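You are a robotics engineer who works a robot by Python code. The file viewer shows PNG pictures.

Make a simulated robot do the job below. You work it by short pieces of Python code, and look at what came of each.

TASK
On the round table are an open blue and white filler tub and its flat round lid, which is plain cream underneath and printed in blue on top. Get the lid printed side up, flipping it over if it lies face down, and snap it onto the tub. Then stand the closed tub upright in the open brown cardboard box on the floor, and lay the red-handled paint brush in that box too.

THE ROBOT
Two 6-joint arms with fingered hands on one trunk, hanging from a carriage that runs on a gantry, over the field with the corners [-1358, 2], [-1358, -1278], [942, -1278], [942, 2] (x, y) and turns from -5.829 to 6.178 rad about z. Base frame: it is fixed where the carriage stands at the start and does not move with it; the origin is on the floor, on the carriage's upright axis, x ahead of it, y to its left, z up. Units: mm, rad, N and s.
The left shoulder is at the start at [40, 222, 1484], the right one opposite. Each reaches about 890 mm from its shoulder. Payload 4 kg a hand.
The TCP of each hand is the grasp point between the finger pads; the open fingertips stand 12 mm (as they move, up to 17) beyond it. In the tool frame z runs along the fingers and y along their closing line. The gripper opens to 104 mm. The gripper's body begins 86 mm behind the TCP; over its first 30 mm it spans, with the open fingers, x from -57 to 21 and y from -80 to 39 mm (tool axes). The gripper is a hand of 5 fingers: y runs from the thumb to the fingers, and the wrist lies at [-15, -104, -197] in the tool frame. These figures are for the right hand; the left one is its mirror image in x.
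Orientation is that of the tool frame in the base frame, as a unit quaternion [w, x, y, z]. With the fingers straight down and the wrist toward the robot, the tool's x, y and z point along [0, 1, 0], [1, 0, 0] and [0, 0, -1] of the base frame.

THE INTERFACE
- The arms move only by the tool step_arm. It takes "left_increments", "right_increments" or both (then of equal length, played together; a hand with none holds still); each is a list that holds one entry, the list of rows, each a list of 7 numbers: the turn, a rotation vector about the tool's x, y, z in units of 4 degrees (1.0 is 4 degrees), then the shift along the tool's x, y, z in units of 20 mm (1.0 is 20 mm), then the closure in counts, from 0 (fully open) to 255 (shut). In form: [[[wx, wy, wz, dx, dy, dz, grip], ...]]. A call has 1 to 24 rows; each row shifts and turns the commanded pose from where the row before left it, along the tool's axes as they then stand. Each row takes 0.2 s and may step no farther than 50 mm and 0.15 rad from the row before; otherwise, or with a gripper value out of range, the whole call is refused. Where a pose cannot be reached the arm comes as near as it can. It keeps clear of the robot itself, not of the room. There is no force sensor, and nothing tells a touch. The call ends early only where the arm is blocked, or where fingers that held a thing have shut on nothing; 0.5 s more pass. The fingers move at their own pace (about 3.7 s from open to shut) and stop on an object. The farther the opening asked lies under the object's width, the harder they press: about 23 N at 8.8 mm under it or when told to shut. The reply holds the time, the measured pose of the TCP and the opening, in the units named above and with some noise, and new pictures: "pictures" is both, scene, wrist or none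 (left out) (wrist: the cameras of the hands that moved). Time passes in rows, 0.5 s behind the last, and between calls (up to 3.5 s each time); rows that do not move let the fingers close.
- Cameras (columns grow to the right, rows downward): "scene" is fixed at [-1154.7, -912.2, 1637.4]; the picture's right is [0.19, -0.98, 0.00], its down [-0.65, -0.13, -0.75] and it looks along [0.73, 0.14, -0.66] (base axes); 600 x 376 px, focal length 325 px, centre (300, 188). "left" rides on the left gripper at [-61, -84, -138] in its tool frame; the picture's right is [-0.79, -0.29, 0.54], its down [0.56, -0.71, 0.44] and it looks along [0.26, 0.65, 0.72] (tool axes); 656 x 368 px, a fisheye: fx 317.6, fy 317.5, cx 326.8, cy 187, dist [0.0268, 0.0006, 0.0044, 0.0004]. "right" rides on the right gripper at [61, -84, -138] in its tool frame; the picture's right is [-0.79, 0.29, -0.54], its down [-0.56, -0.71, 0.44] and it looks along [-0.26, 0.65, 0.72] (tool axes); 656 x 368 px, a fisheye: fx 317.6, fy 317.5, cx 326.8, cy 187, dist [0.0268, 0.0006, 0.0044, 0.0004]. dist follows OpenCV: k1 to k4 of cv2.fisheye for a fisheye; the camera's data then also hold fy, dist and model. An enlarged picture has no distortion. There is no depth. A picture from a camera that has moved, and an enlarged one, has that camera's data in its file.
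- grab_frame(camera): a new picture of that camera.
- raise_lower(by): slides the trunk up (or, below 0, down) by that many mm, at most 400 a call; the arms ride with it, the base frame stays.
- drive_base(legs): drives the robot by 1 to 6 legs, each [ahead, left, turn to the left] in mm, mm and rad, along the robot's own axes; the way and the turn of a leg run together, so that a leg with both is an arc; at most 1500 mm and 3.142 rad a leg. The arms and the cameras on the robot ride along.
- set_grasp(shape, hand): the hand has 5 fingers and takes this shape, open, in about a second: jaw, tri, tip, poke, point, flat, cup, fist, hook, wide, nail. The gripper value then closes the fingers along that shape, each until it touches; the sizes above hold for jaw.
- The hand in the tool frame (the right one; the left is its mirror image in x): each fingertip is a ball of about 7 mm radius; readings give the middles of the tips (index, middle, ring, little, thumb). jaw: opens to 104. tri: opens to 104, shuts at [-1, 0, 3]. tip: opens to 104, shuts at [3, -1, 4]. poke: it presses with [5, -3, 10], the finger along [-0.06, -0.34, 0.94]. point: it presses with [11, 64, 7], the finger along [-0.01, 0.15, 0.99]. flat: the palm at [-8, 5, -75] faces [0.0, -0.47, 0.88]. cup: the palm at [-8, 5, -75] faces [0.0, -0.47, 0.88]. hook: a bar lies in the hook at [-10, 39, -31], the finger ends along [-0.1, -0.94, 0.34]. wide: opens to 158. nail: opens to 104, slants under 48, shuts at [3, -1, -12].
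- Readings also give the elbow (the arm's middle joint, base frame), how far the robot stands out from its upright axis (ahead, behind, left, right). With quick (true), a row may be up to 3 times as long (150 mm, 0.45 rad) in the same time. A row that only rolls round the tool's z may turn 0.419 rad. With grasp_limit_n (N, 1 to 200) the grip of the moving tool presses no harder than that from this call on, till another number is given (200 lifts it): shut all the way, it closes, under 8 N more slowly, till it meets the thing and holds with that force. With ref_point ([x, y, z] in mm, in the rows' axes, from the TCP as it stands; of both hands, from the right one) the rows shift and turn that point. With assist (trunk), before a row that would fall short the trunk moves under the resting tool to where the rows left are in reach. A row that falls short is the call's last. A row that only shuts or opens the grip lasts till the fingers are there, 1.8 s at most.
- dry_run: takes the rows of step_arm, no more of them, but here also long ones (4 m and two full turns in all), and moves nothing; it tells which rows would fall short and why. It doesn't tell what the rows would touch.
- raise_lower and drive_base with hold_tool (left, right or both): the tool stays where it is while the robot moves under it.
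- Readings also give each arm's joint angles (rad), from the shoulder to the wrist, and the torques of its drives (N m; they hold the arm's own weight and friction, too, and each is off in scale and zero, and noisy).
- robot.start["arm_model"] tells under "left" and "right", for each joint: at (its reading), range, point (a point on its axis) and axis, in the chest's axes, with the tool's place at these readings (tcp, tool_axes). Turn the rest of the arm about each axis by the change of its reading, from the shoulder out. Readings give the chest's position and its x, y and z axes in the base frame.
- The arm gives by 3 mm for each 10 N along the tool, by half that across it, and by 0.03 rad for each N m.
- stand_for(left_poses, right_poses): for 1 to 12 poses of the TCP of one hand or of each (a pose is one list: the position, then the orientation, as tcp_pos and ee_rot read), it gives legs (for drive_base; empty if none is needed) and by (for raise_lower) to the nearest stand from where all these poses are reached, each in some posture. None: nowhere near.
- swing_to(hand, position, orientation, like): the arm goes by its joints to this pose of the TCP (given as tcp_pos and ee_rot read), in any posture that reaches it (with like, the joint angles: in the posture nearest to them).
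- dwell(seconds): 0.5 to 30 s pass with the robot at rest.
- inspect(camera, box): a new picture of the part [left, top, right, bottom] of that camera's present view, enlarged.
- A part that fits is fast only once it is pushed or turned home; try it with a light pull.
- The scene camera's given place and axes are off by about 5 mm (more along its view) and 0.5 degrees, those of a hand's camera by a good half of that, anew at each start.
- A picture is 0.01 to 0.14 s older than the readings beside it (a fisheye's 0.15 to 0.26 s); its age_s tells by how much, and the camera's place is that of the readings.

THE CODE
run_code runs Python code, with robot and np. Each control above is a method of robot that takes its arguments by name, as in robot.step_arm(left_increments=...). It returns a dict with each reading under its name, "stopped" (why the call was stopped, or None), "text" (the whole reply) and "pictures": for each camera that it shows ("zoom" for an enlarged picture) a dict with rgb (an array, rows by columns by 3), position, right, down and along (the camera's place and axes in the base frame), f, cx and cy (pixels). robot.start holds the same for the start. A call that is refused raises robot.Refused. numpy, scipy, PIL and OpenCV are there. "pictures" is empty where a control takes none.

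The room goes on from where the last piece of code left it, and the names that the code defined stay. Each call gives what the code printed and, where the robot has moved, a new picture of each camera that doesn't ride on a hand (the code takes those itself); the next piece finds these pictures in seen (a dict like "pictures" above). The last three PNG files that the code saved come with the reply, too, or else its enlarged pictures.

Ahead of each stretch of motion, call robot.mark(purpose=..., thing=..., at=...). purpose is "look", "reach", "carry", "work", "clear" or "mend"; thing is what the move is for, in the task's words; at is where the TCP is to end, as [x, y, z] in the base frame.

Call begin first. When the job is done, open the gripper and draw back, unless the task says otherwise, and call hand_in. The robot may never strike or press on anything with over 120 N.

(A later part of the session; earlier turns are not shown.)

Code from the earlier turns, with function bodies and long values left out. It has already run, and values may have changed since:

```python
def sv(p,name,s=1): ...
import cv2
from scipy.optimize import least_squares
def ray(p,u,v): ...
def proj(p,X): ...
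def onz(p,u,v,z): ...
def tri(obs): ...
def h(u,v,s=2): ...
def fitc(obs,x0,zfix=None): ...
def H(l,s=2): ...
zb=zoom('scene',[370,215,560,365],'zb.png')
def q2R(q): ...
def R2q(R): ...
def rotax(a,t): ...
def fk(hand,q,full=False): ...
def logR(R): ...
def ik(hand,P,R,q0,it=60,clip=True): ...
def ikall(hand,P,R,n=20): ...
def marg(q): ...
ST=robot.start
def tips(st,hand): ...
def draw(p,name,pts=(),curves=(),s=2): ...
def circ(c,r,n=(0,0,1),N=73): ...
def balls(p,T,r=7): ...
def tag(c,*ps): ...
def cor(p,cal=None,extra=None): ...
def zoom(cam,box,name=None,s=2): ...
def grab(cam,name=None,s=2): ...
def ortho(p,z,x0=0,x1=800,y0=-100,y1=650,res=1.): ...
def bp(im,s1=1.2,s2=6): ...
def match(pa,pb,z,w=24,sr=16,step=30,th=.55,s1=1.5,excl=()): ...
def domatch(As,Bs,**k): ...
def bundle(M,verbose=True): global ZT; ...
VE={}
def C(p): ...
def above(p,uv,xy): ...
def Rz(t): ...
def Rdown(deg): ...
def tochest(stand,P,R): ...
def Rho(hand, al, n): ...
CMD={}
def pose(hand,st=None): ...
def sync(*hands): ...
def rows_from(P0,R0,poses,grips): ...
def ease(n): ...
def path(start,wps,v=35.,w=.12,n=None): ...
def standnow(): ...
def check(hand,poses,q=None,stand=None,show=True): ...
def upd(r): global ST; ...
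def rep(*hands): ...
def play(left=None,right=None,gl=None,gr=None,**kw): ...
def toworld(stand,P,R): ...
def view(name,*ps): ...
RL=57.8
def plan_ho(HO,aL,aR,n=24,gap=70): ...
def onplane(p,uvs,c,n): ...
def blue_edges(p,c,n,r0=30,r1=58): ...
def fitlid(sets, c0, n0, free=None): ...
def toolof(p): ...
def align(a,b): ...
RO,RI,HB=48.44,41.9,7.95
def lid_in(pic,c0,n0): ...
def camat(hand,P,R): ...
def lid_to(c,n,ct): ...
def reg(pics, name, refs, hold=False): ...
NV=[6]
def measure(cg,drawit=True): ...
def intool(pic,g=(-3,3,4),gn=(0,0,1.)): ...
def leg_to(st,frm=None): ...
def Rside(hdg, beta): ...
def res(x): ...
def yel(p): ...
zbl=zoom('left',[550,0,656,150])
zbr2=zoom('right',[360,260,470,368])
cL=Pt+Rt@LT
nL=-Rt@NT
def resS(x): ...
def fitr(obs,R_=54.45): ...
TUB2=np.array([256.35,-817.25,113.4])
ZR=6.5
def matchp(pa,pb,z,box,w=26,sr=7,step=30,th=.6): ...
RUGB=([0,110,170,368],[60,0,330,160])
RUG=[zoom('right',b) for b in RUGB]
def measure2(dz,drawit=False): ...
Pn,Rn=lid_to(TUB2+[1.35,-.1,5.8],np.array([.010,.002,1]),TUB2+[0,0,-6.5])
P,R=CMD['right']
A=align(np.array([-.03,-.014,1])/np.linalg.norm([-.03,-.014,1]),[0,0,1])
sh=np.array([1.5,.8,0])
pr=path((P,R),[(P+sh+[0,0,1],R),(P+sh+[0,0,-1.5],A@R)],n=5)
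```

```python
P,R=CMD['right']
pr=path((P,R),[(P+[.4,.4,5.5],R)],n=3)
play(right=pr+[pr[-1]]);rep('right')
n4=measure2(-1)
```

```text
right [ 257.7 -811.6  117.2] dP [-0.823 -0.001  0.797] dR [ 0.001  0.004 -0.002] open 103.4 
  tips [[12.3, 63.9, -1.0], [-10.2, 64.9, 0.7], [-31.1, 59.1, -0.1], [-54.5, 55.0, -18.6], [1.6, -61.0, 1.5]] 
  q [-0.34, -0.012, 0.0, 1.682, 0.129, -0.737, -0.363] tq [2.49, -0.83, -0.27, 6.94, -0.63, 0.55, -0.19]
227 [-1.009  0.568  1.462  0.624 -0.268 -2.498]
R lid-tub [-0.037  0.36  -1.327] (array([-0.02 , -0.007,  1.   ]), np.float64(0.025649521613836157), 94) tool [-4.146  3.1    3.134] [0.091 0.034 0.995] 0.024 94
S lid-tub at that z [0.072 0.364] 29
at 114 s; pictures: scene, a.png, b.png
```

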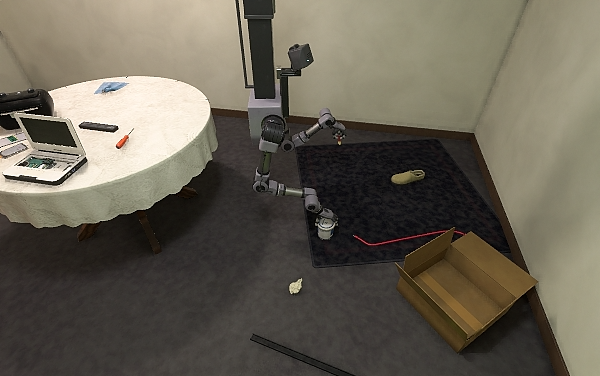

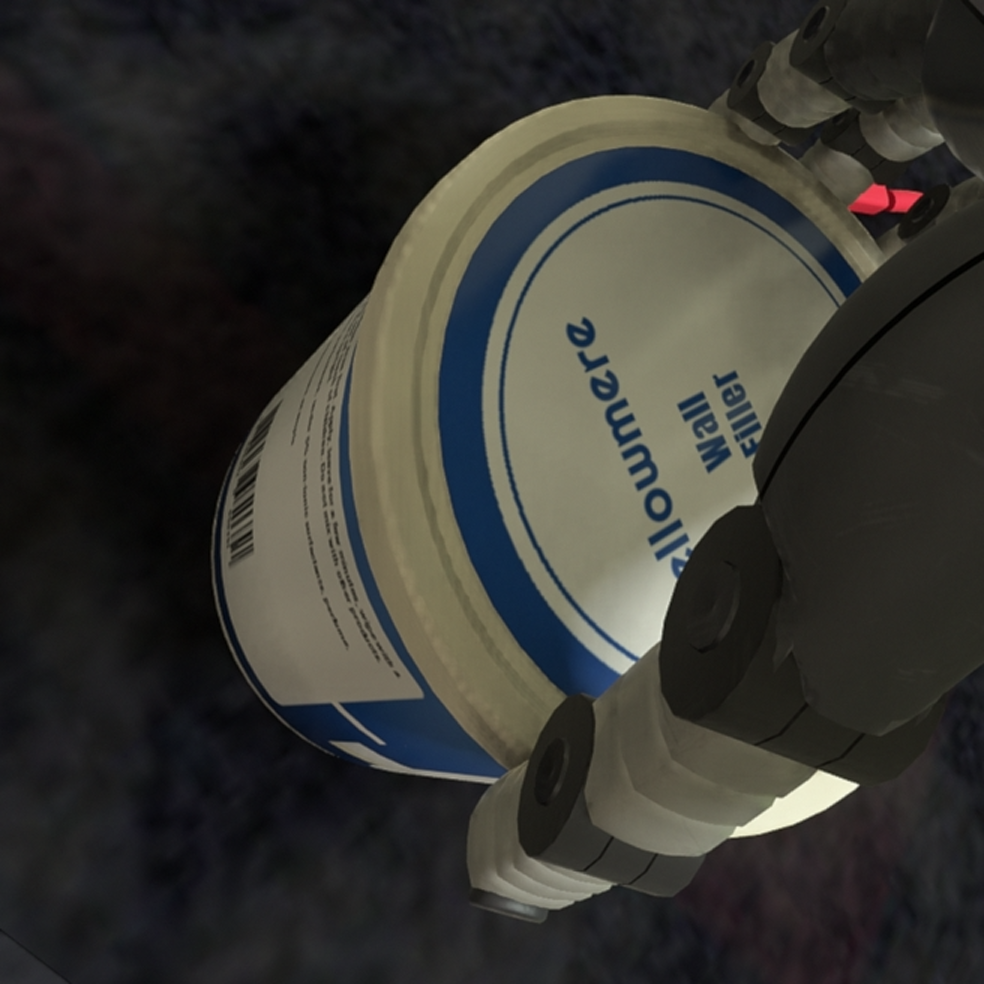

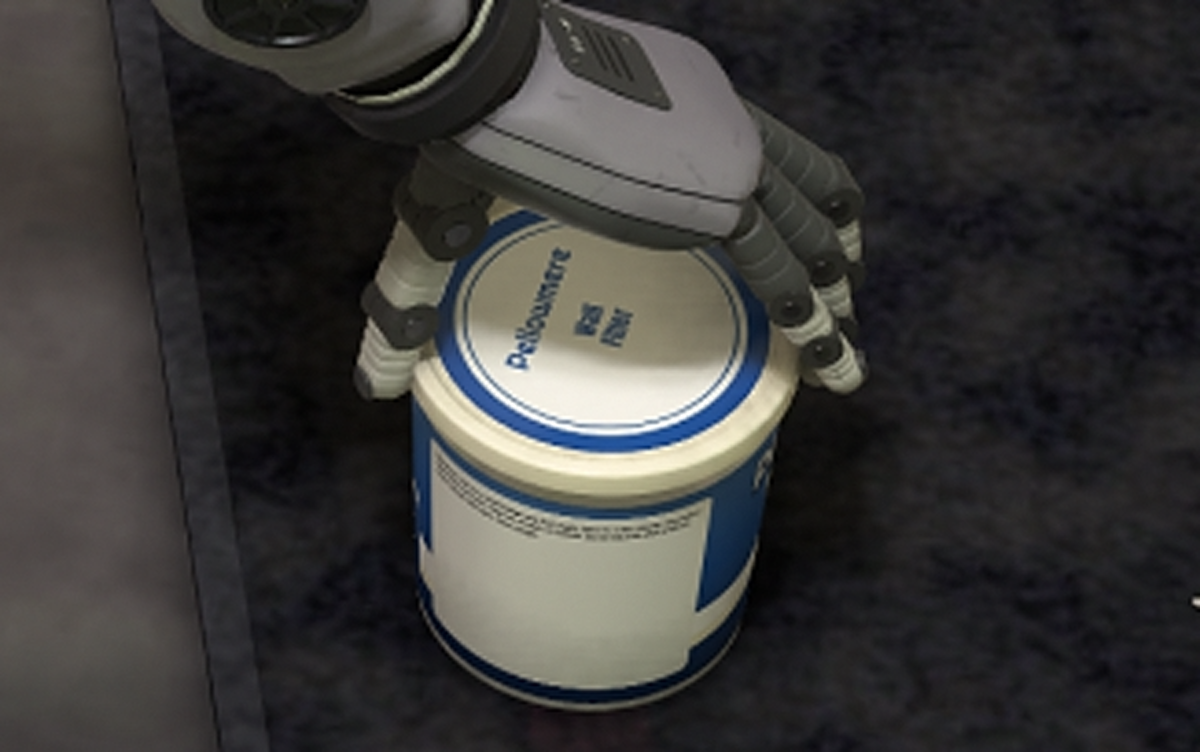

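```python
P,R=CMD['right'];A=align(np.array([-.022,-.008,1])/np.linalg.norm([-.022,-.008,1]),[0,0,1])
pr=path((P,R),[(P+[.3,0,-1.5],A@R),(P+[.3,0,-5],A@R)],n=5)
play(right=pr+[pr[-1]]);rep('right')
n5=measure2(-4)
```

```text
right [ 258.7 -811.6  111.3] dP [-0.123 -0.001 -0.103] dR [ 0.001  0.005 -0.003] open 103.8 
  tips [[12.3, 63.9, -1.0], [-9.5, 65.5, -0.4], [-30.6, 58.4, 1.5], [-54.5, 55.0, -18.6], [-0.2, -61.1, 1.9]] 
  q [-0.335, -0.028, 0.0, 1.66, 0.091, -0.719, -0.361] tq [2.58, -1.92, -0.26, 6.58, -0.54, 0.21, -0.17]
211 [-1.92  -0.512 -0.3   -0.046 -0.457  0.158]
R lid-tub [ 0.017  0.338 -4.88 ] (array([0.006, 0.001, 1.   ]), np.float64(0.034237085090151), 94) tool [-4.504  3.261  2.951] [0.086 0.035 0.996] 0.03 94
S lid-tub at that z [0.071 0.144] 35
at 116 s; pictures: scene, a.png, b.png
```

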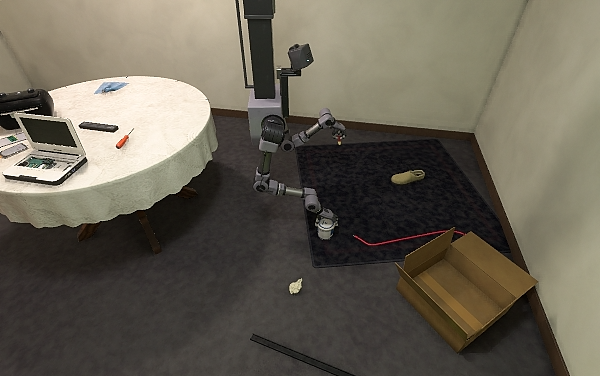

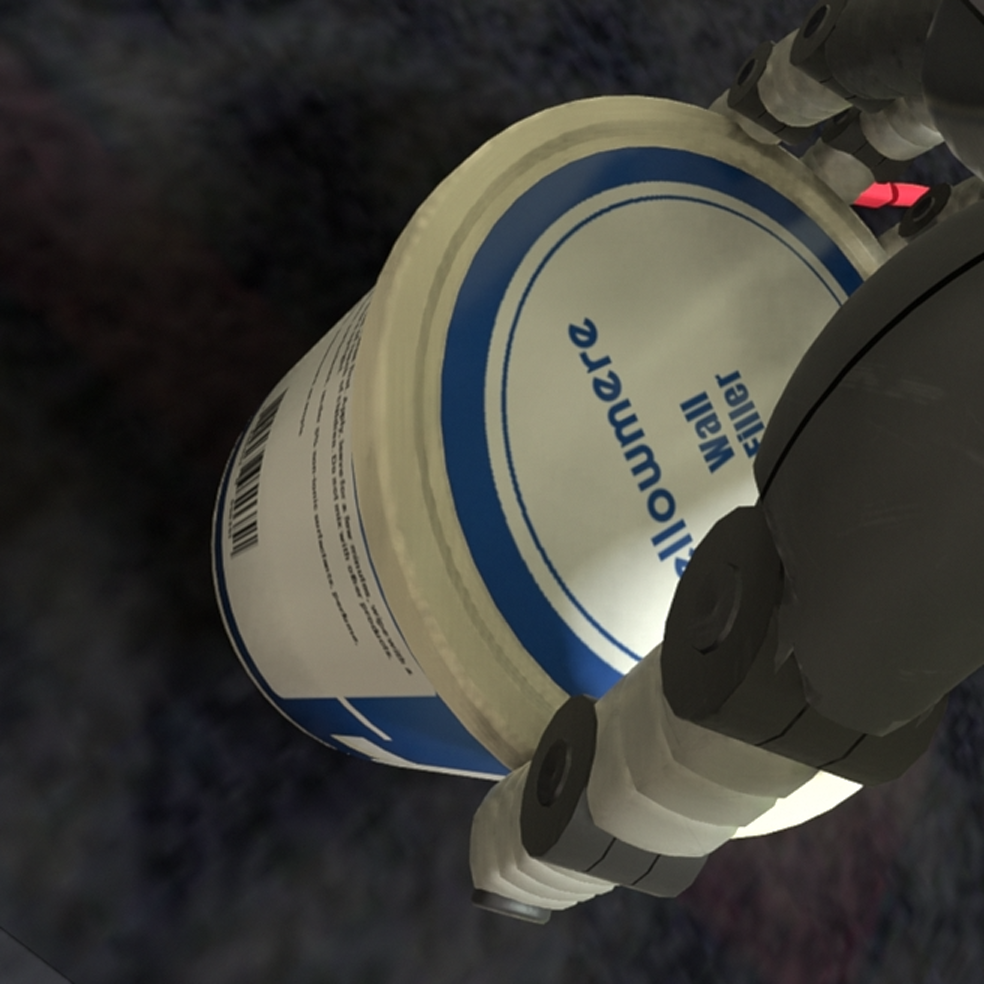

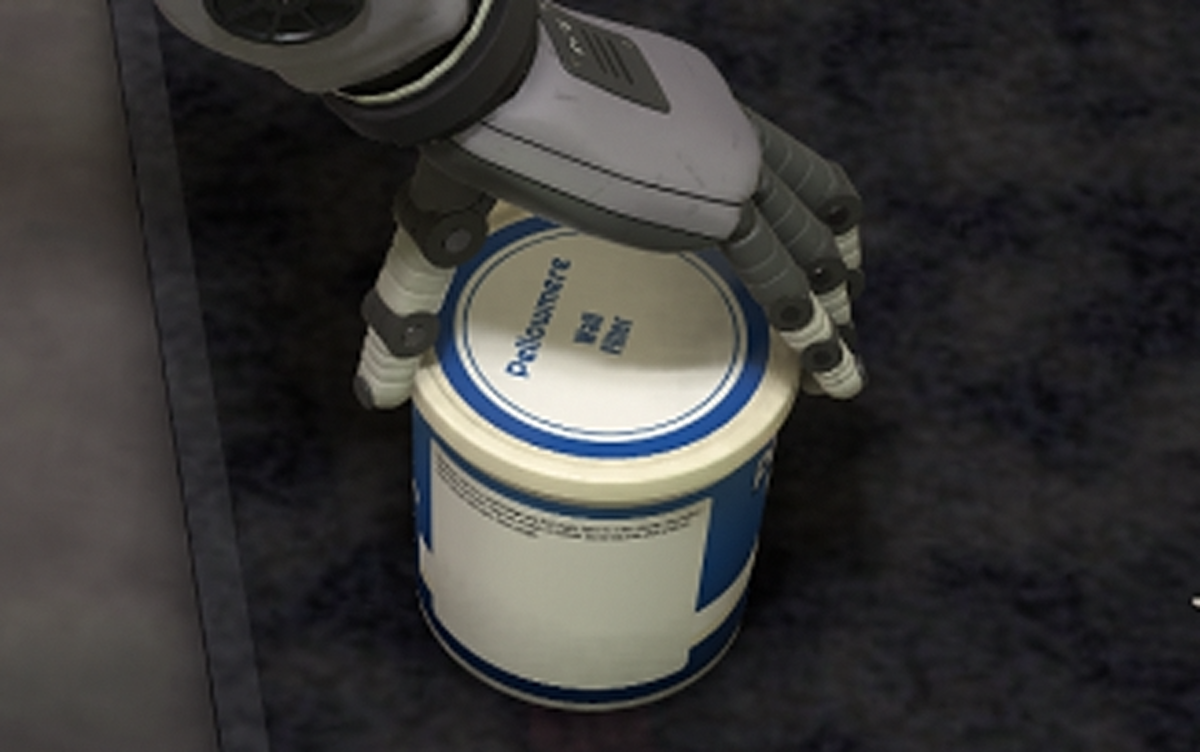

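```python
P,R=CMD['right']
robot.mark(purpose='work',thing='lid',at=(P+[0,0,-10]).tolist())
pr=path((P,R),[(P+[0,0,-10],R)],n=6)
play(right=pr+[pr[-1]]);rep('right')
n6=measure2(-6)
```

```text
right [ 258.2 -811.7  107.1] dP [-0.623 -0.101  5.697] dR [-0.001 -0.004 -0.001] open 103.2 
  tips [[11.8, 64.9, -1.1], [-9.9, 65.9, 0.3], [-31.2, 60.5, 0.2], [-54.5, 55.0, -18.6], [0.2, -59.4, 0.7]] 
  q [-0.332, -0.033, 0.0, 1.641, 0.077, -0.696, -0.36] tq [0.93, -2.0, -0.49, 0.41, -0.07, -0.26, -0.39]
205 [-0.193 -0.768  1.111  2.88  -1.697 -1.955]
R lid-tub [-0.051 -0.106 -6.37 ] (array([ 0.001, -0.   ,  1.   ]), np.float64(0.03627299813797791), 96) tool [-4.499  3.728  0.17 ] [0.099 0.03  0.995] 0.027 92
S lid-tub at that z [ 0.149 -0.15 ] 25
at 117 s; pictures: scene, a.png, b.png
```

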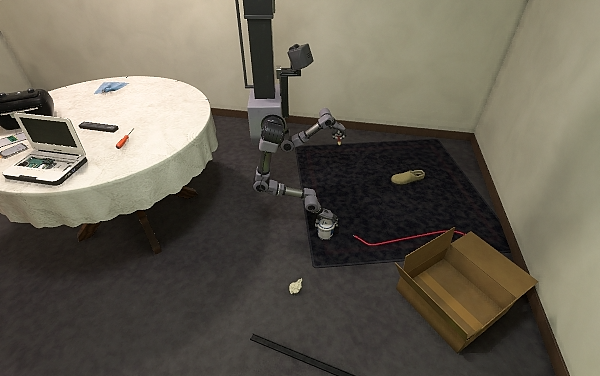

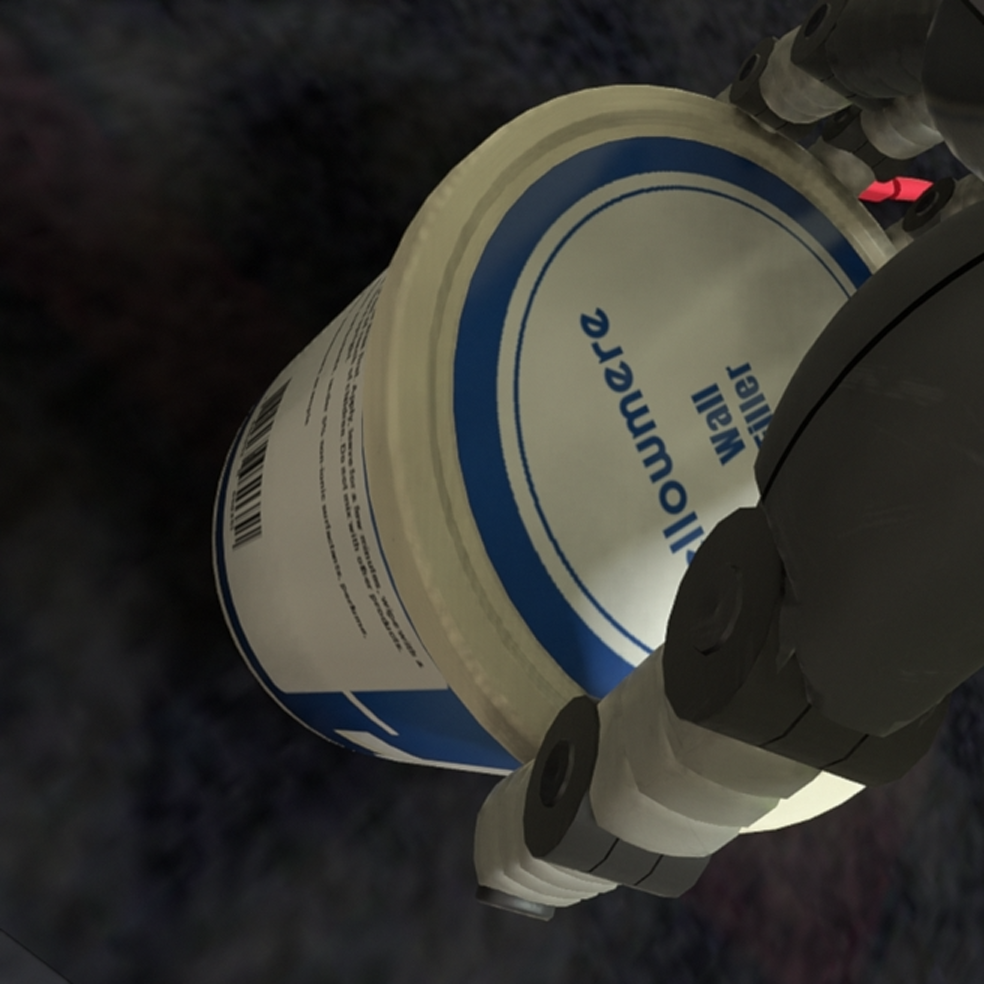

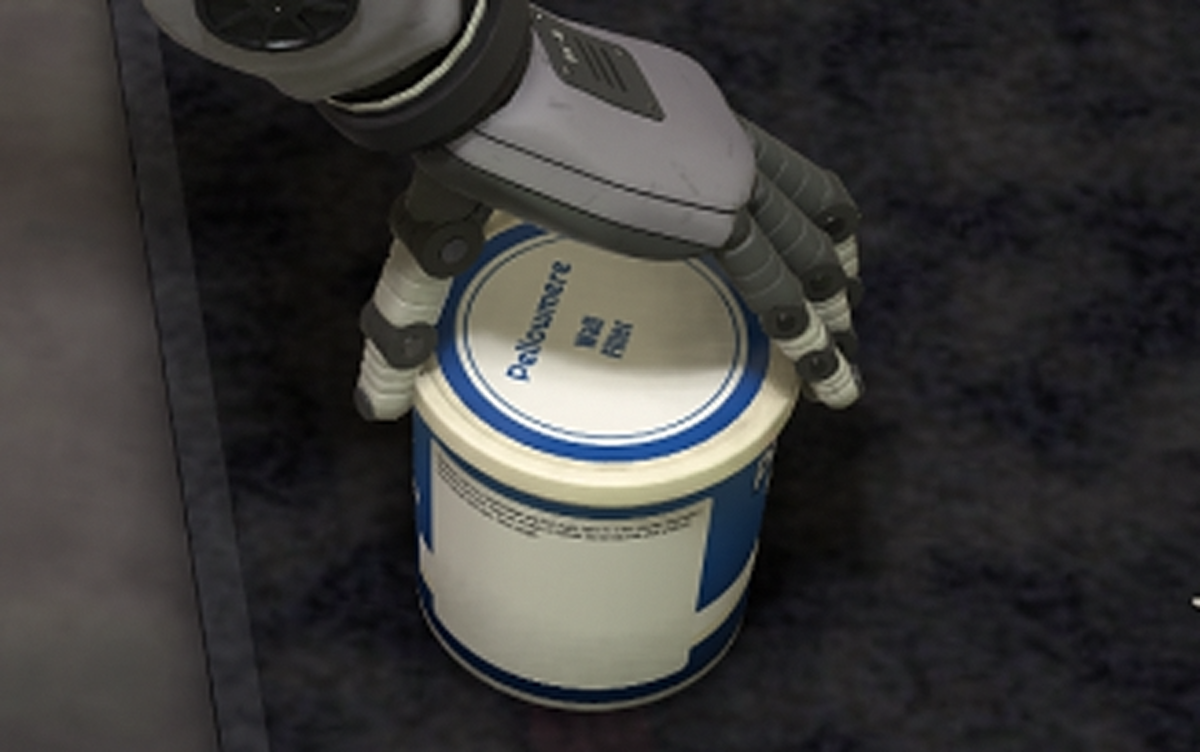

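```python
P,R=CMD['right']
robot.mark(purpose='work',thing='lid',at=(P+[0,0,10]).tolist())
pr=path((P,R),[(P+[0,0,10],R)],n=5)
play(right=pr+[pr[-1]]);rep('right')
n7=measure2(-6)
```

```text
right [ 257.8 -810.9  110.8] dP [-1.023  0.699 -0.603] dR [ 0.005 -0.002 -0.001] open 102.9 
  tips [[11.8, 64.9, -1.1], [-10.7, 67.2, -0.8], [-31.2, 60.5, 0.2], [-54.5, 55.0, -18.6], [-1.3, -59.4, 0.7]] 
  q [-0.337, -0.033, 0.0, 1.656, 0.075, -0.716, -0.358] tq [3.92, -1.91, -0.63, 7.17, -0.44, 0.64, -0.27]
207 [-0.457  0.178  1.283  0.58  -0.02  -0.677]
R lid-tub [-0.118  0.003 -6.167] (array([ 0.001, -0.002,  1.   ]), np.float64(0.02858031543076578), 96) tool [-4.795  4.35   2.503] [0.098 0.038 0.994] 0.021 96
S lid-tub at that z [ 0.109 -0.085] 29
at 119 s; pictures: scene, a.png, b.png
```

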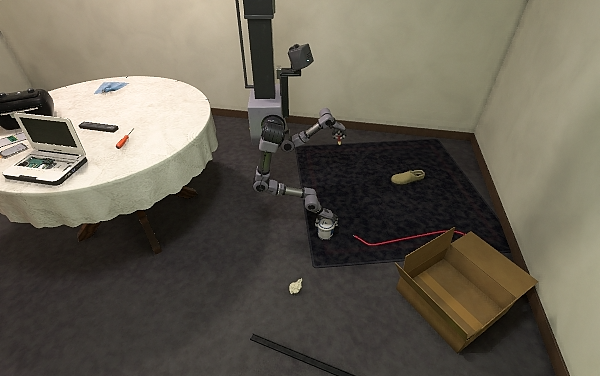

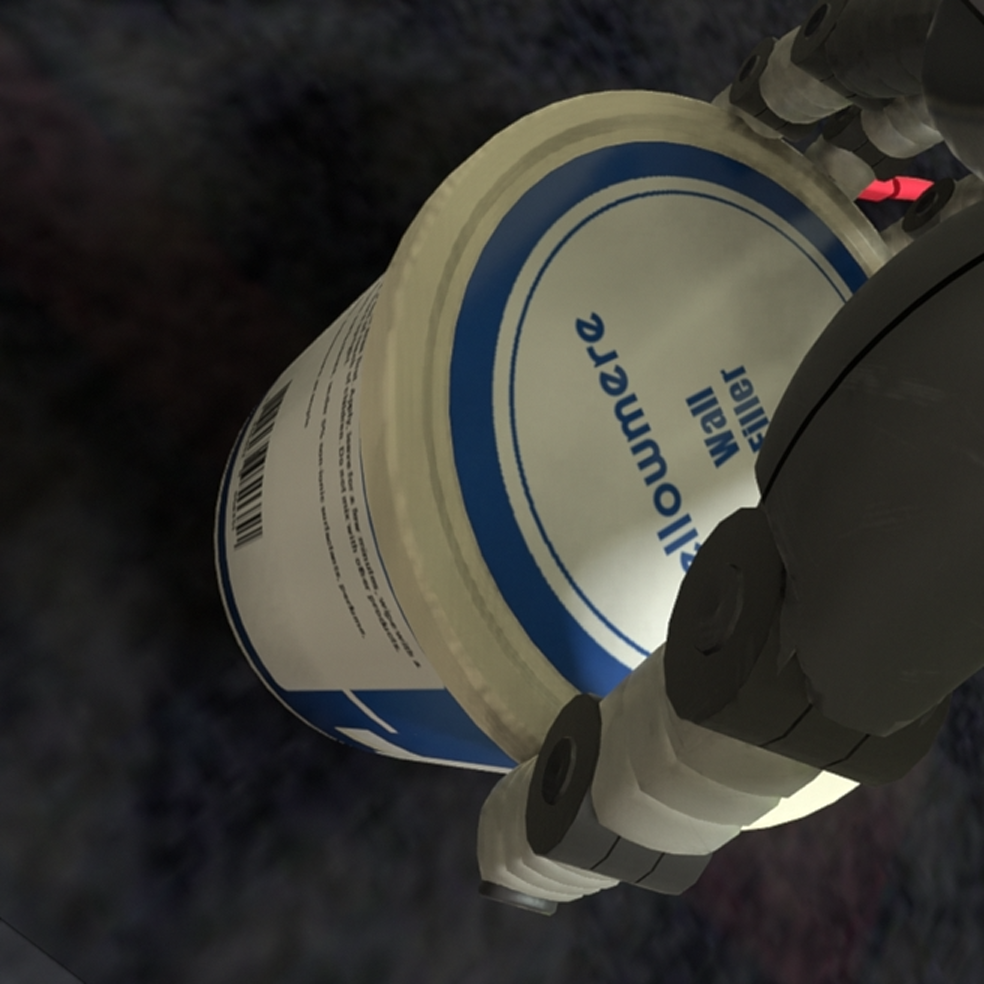

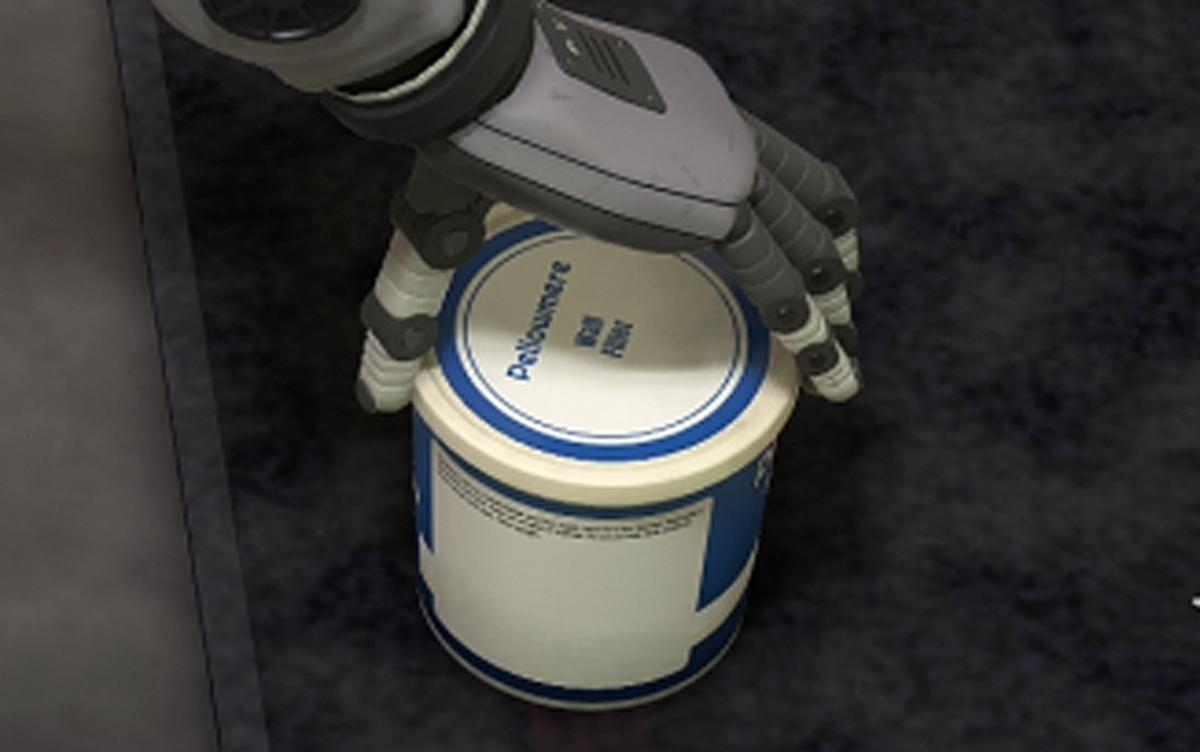

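```python
P,R=CMD['right']
pr=path((P,R),[(P+[0,0,3.5],R)],n=3)
play(right=pr+[pr[-1]]);rep('right')
n8=measure2(-6)
```

```text
right [ 259.1 -810.8  111.9] dP [ 0.277  0.799 -3.003] dR [ 0.004 -0.    -0.003] open 102.9 
  tips [[11.8, 64.9, -1.1], [-10.7, 67.2, -0.8], [-31.3, 58.9, -0.3], [-54.5, 55.0, -18.6], [0.0, -58.4, 1.0]] 
  q [-0.337, -0.035, 0.0, 1.662, 0.075, -0.721, -0.36] tq [6.31, -1.31, -0.32, 9.91, -0.97, 1.39, -0.16]
208 [-0.47  -0.482  0.269  0.328 -1.429 -1.323]
R lid-tub [ 2.153  1.568 -5.868] (array([0.003, 0.007, 1.   ]), np.float64(0.022320731837492502), 102) tool [-4.452  4.497  3.685] [0.091 0.046 0.995] 0.021 102
S lid-tub at that z [2.505 0.825] 33
at 120 s; pictures: scene, a.png, b.png
```

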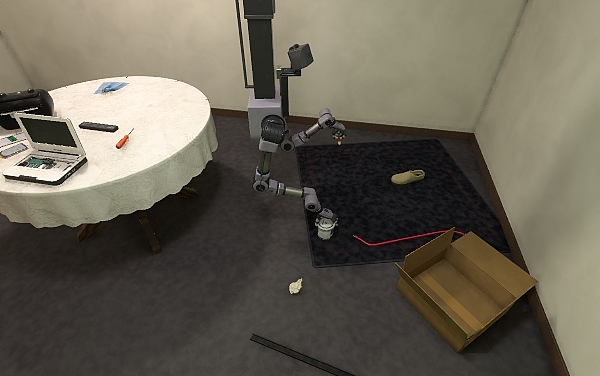

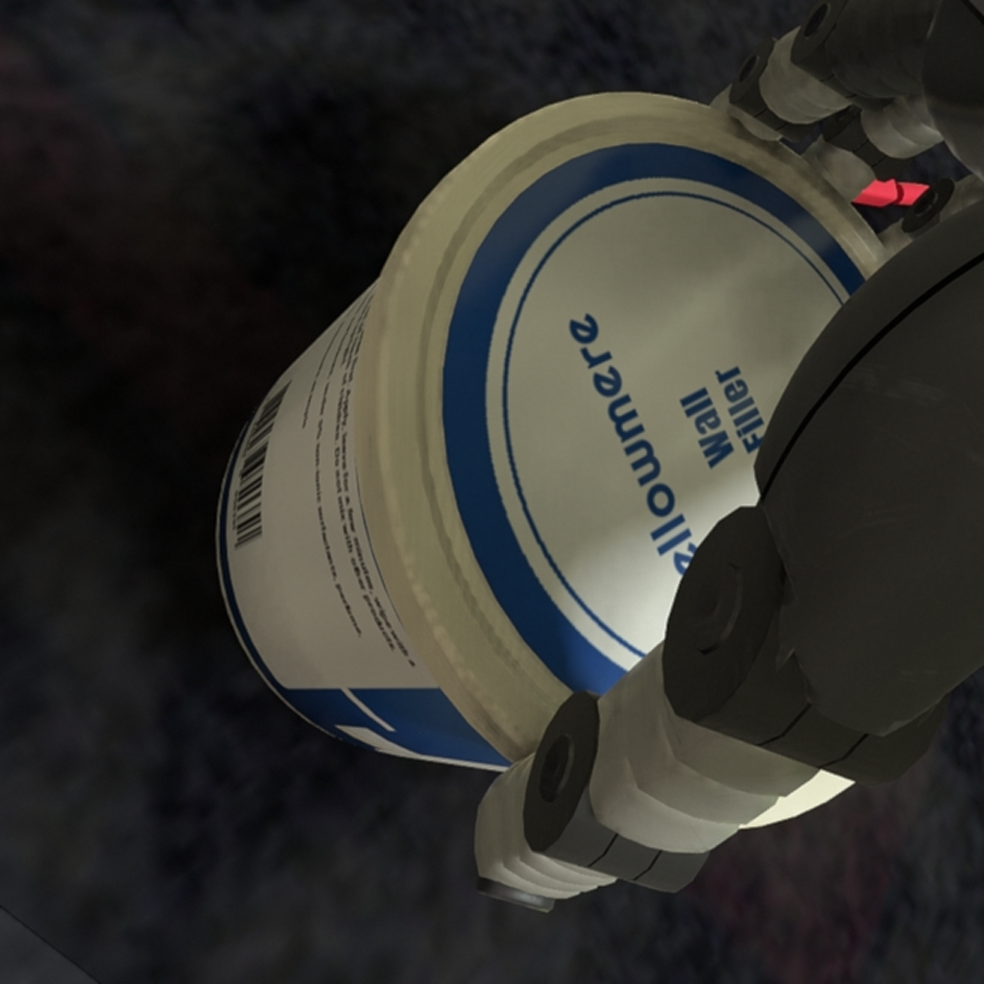

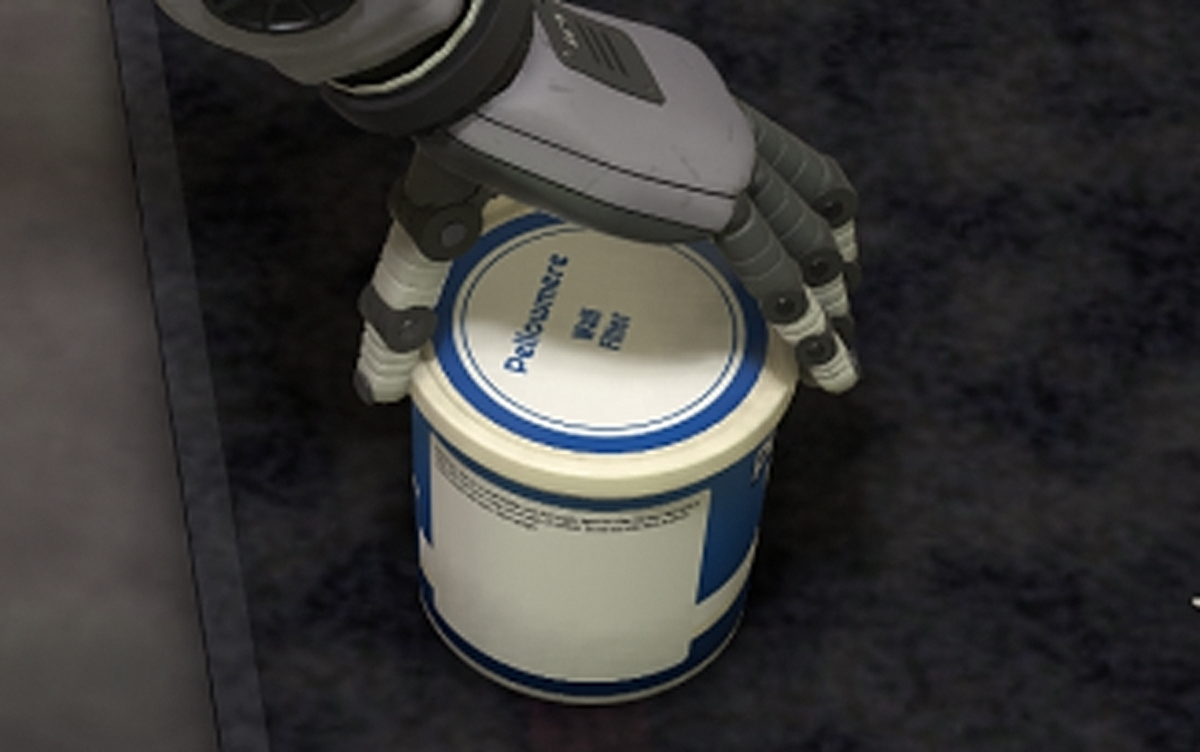

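```python
P,R=CMD['right'];yaw=np.degrees(np.arctan2(R[1,1],R[0,1]));Rp=Rdown(yaw)
TUB3=TUB2+[2.0,.8,0]
P1=P+[0,0,-3.5];Pa=np.array([TUB3[0],TUB3[1],138.])-Rp@np.array([-3,0,0])
robot.mark(purpose='work',thing='lid',at=(Pa-[0,0,12]).tolist())
ps=[(P1,R)]*4+path((P1,R),[(P1+[0,0,12],R),(Pa,Rp)],n=6)+[(Pa,Rp)]*4+path((Pa,Rp),[(Pa-[0,0,5],Rp)],n=2)
play(right=ps,gr=[100,82,64,50]+[48,48,48,48,56,70]+[86,102,118,132]+[143,143]);rep('right')
n9=measure2(-6)
```

```text
right [ 261.3 -815.3  131.9] dP [ 0.293 -0.242 -1.1  ] dR [-0.     0.002  0.002] open 68.9 
  tips [[9.5, 42.7, 3.6], [-10.4, 41.7, 3.6], [-30.1, 43.2, 0.5], [-52.1, 42.2, -13.5], [0.4, -41.5, 4.0]] 
  q [-0.351, 0.028, 0.0, 1.745, 0.244, -0.777, -0.358] tq [3.63, 0.71, -0.61, 7.34, -0.56, 0.7, -0.36]
310 [-0.474 -0.6    0.329 -0.972 -1.086 -2.712]
R lid-tub [ 2.116  0.385 -5.798] (array([0.007, 0.001, 1.   ]), np.float64(0.021010489936120536), 68) tool [-4.864 -0.02  23.962] [-0.017  0.006  1.   ] 0.021 66
S lid-tub at that z [1.83  0.051] 27
at 127 s; pictures: scene, a.png, b.png
```

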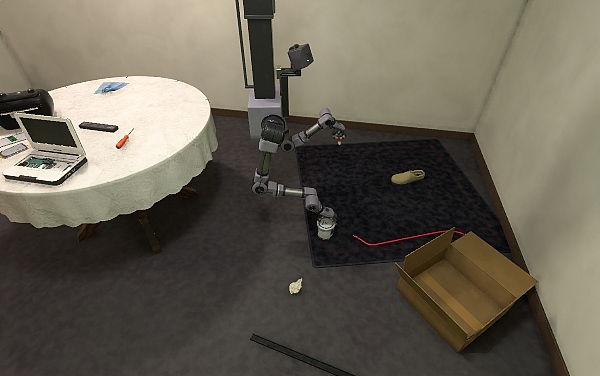

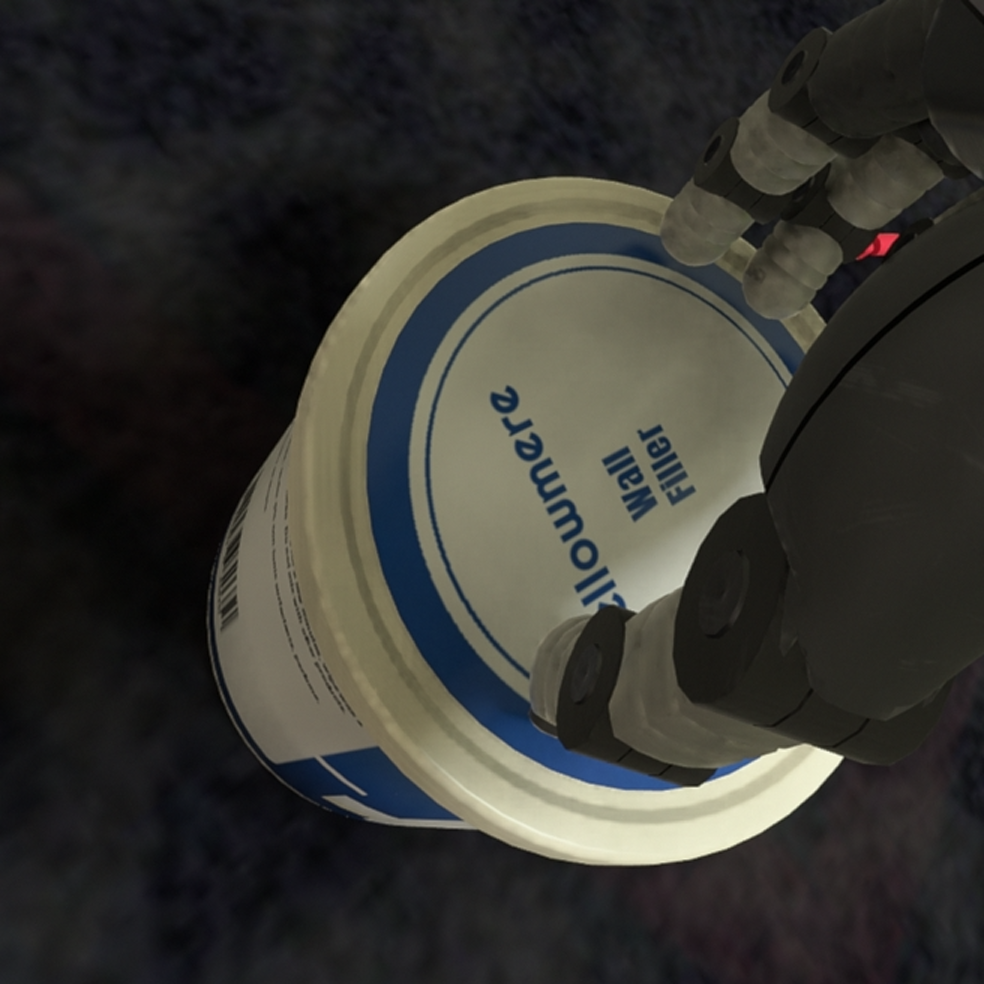

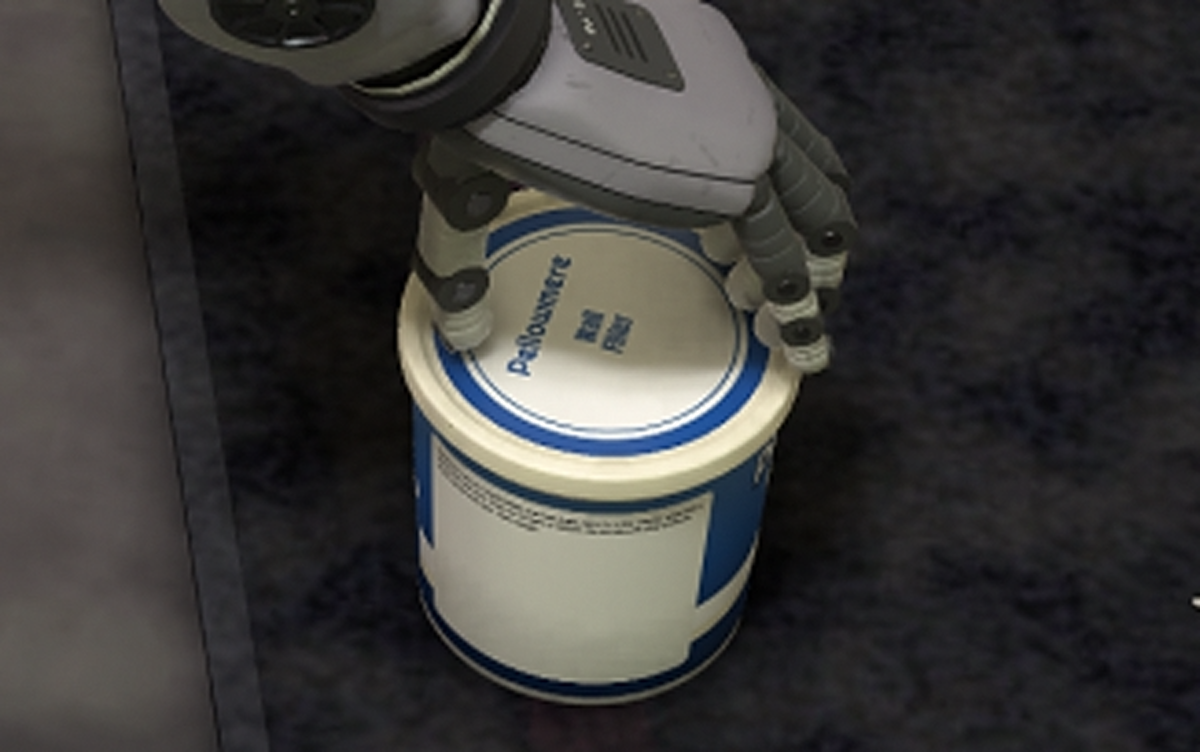

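```python
P,R=CMD['right']
pr=path((P,R),[(P+[0,0,-17],R)],n=7)
play(right=pr+[pr[-1]]);rep('right')
n10=measure2(-6)
sv(zbl,'c.png',2)
```

```text
right [ 261.4 -818.8  128.1] dP [ 0.393 -3.742 12.1  ] dR [-0.005  0.003 -0.   ] open 70.4 
  tips [[9.7, 40.3, 3.7], [-9.4, 38.9, 3.5], [-30.1, 43.2, 0.5], [-52.1, 42.2, -13.5], [0.5, -45.1, 2.1]] 
  q [-0.34, 0.028, 0.0, 1.728, 0.25, -0.764, -0.365] tq [-3.5, 0.46, -0.7, -3.72, -0.68, -0.97, -0.64]
305 [ 0.122 -0.296  1.502  2.172  1.756 -1.069]
R lid-tub [ 2.093  0.302 -6.242] (array([ 0.004, -0.005,  1.   ]), np.float64(0.02829002262615532), 72) tool [-3.181  1.723 12.322] [-0.038  0.584  0.811] 0.104 48
S lid-tub at that z [2.119 0.117] 23
at 129 s; pictures: scene, a.png, b.png, c.png
```

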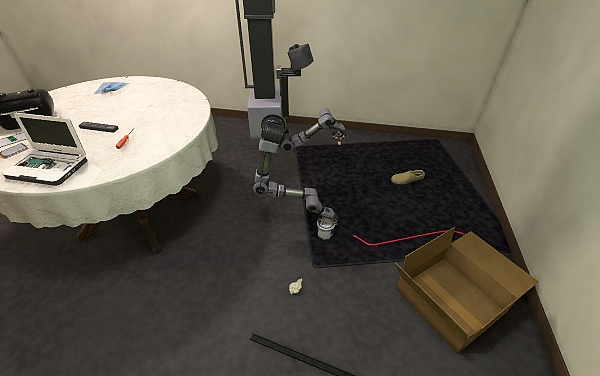

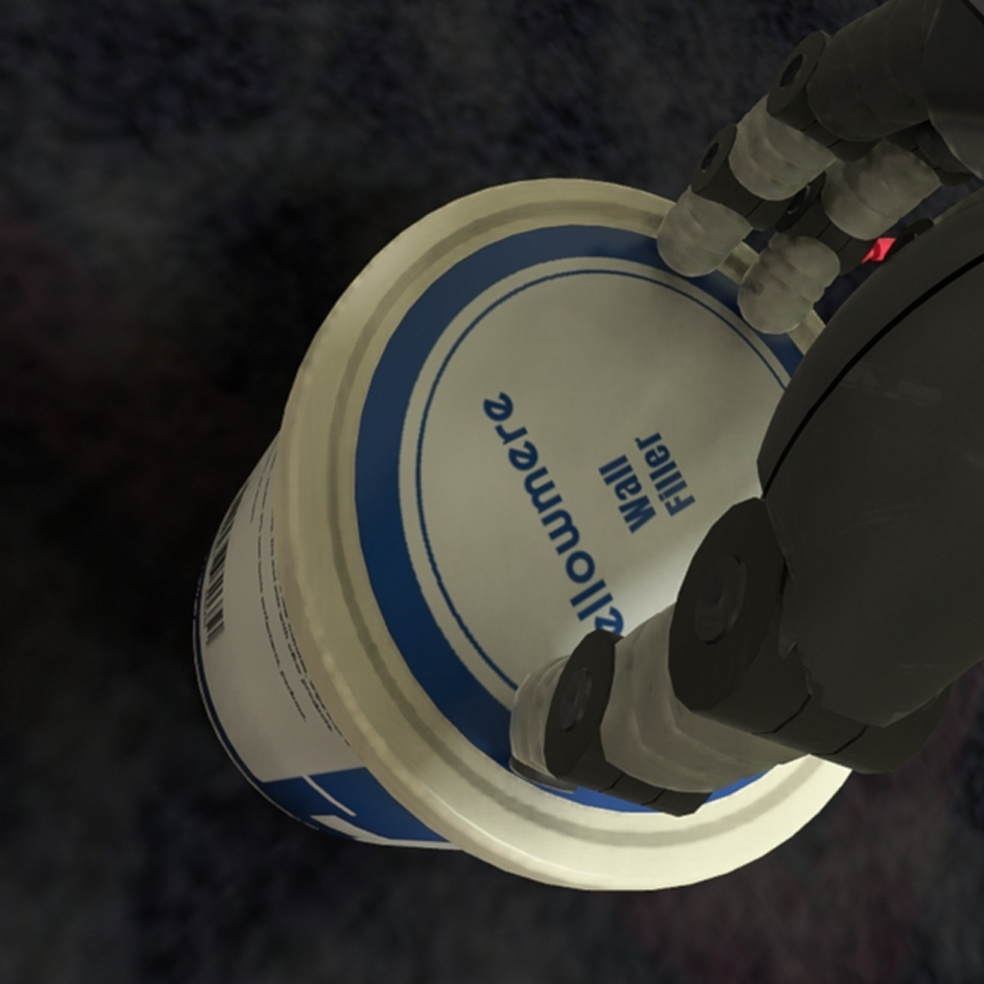

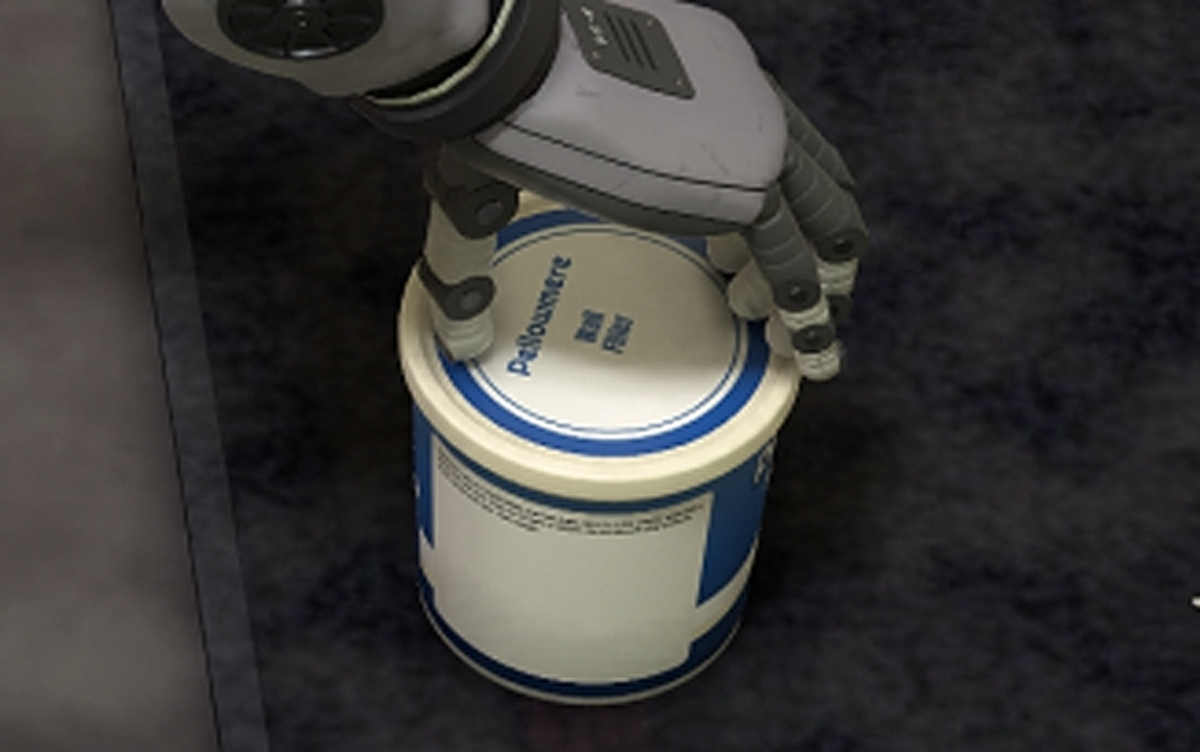

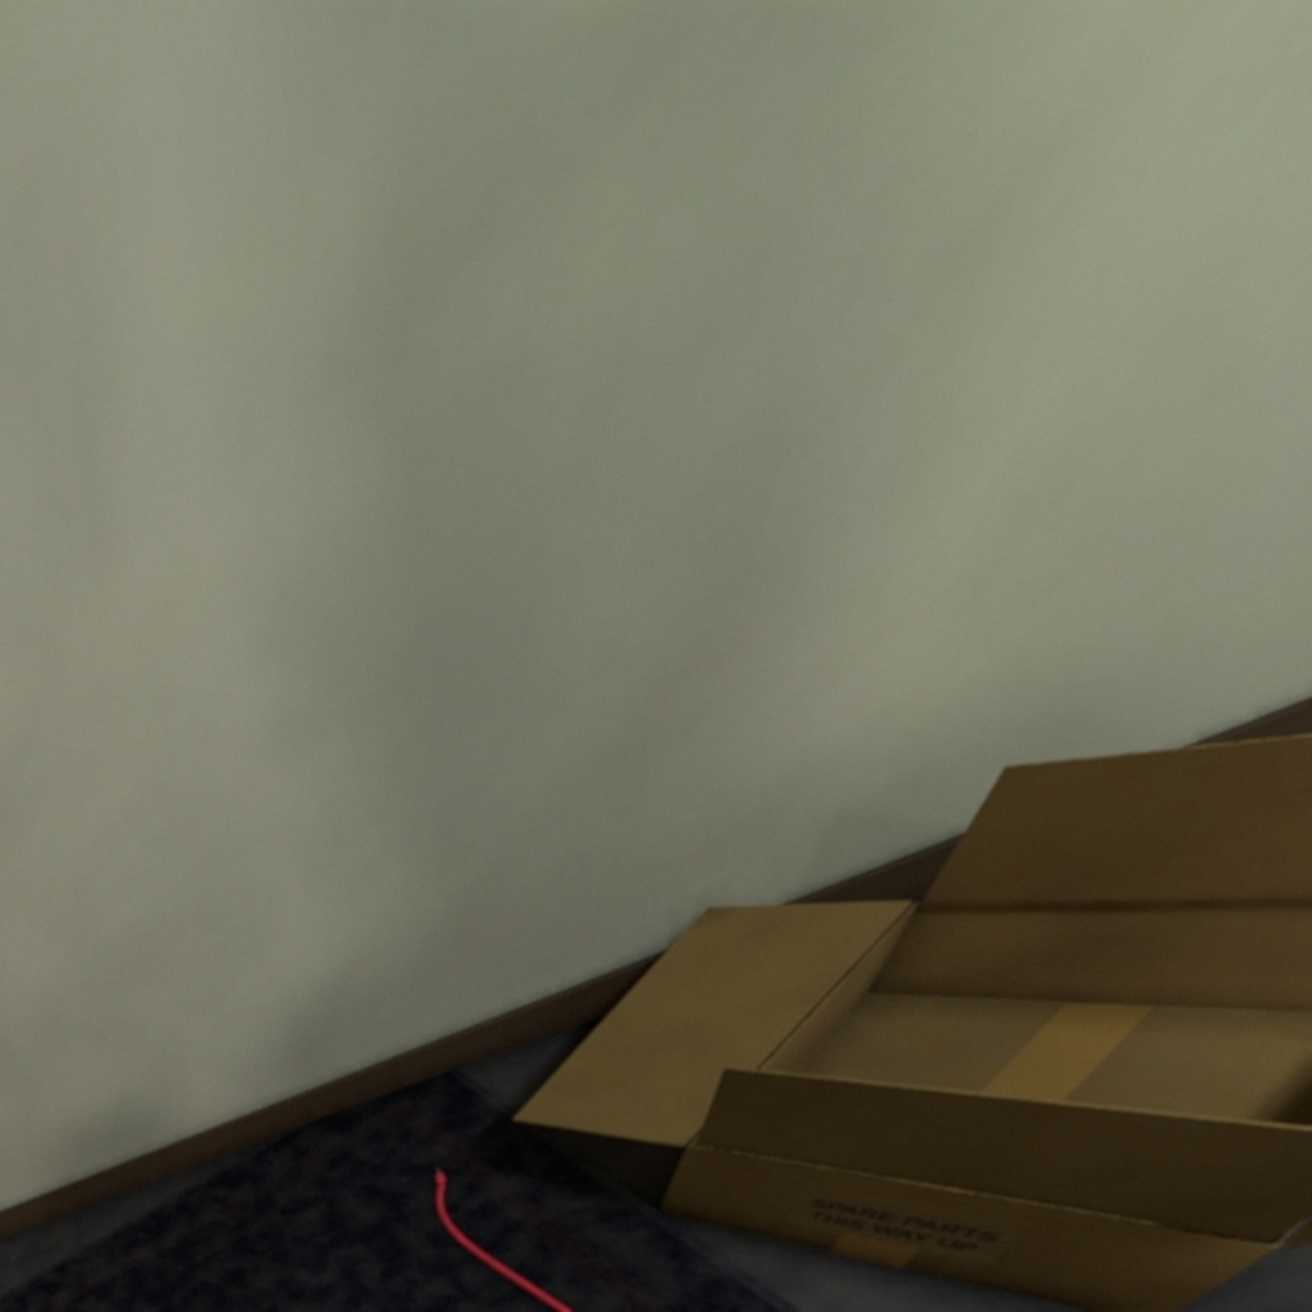

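```python
view('Sf',zb);cS=C(zb);cLb=C(zbl)
BX={}
for n,us,ul in (('fAD_A',(550,59),(723,1069)),('fAB_A',(631,82),(513,1120)),('fAB_B',(968,335),(707,909)),('fBC_B',(964,342),(1004,767)),('A',(528,150),(692,1145)),('B',(858,418),(917,906)),('D',(290,282),(1285,1243))):
    BX[n],e=tri([(cS,*h(*us)),(cLb,*h(*ul))]);print(n,BX[n],round(e[0],1))
hb=np.mean([BX[k][2] for k in 'ABD']);BX['C']=onz(cS,*h(608,632),hb);print(BX['C'],BX['B']+BX['D']-BX['A'])
def flap(uv,a,b):
    d=(b-a)/np.linalg.norm(b-a);return onplane(cS,[h(*uv)],a+3*d,d)[0]
BX['fAD_D']=onz(cS,*h(301,207),BX['fAD_A'][2]);BX['fCD_D']=flap((250,238),BX['D'],BX['C']);BX['fCD_C']=flap((613,597),BX['C'],BX['D']);BX['fBC_C']=onz(cS,*h(683,566),BX['fBC_B'][2])
for k in ('fAD_D','fCD_D','fCD_C','fBC_C'):print(k,BX[k])
print('wall',onz(cS,*h(1030,740),0),onz(cS,*h(770,10),0))
draw(C(zbr2),'a.png',[np.array(list(BX.values()))],[],1.5)
za=zoom('scene',[245,160,345,226],'b.png')
q=np.array(ST['right_joint angles']);pts=np.array([toworld(standnow(),x,np.eye(3))[0] for x in fk('right',q,True)[2]]);view('Sf',za)
draw(C(za),'b.png',[pts],balls(C(za),pts[3:],45))
```

```text
fAD_A [  215.441 -1541.524   279.777] 0.9
fAB_A [  343.873 -1700.635   131.381] 0.7
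fAB_B [   39.056 -1981.543   132.411] 2.0
fBC_B [ -104.337 -1848.485   291.258] 10.3
A [  203.855 -1557.179   137.094] 0.4
B [  -92.653 -1831.19    138.507] 0.4
D [  -52.333 -1264.913   157.472] 6.1
[ -368.238 -1540.425   144.358] [ -348.842 -1538.924   158.885]
fAD_D [  -46.144 -1256.954   279.777]
fCD_D [ -121.755 -1197.333   314.077]
fCD_C [ -419.85  -1484.171   301.73 ]
fBC_C [ -375.244 -1551.734   291.258]
wall [ -323.365 -1974.996     0.   ] [  649.607 -1984.581     0.   ]
at 129 s; pictures: a.png, b.png
```

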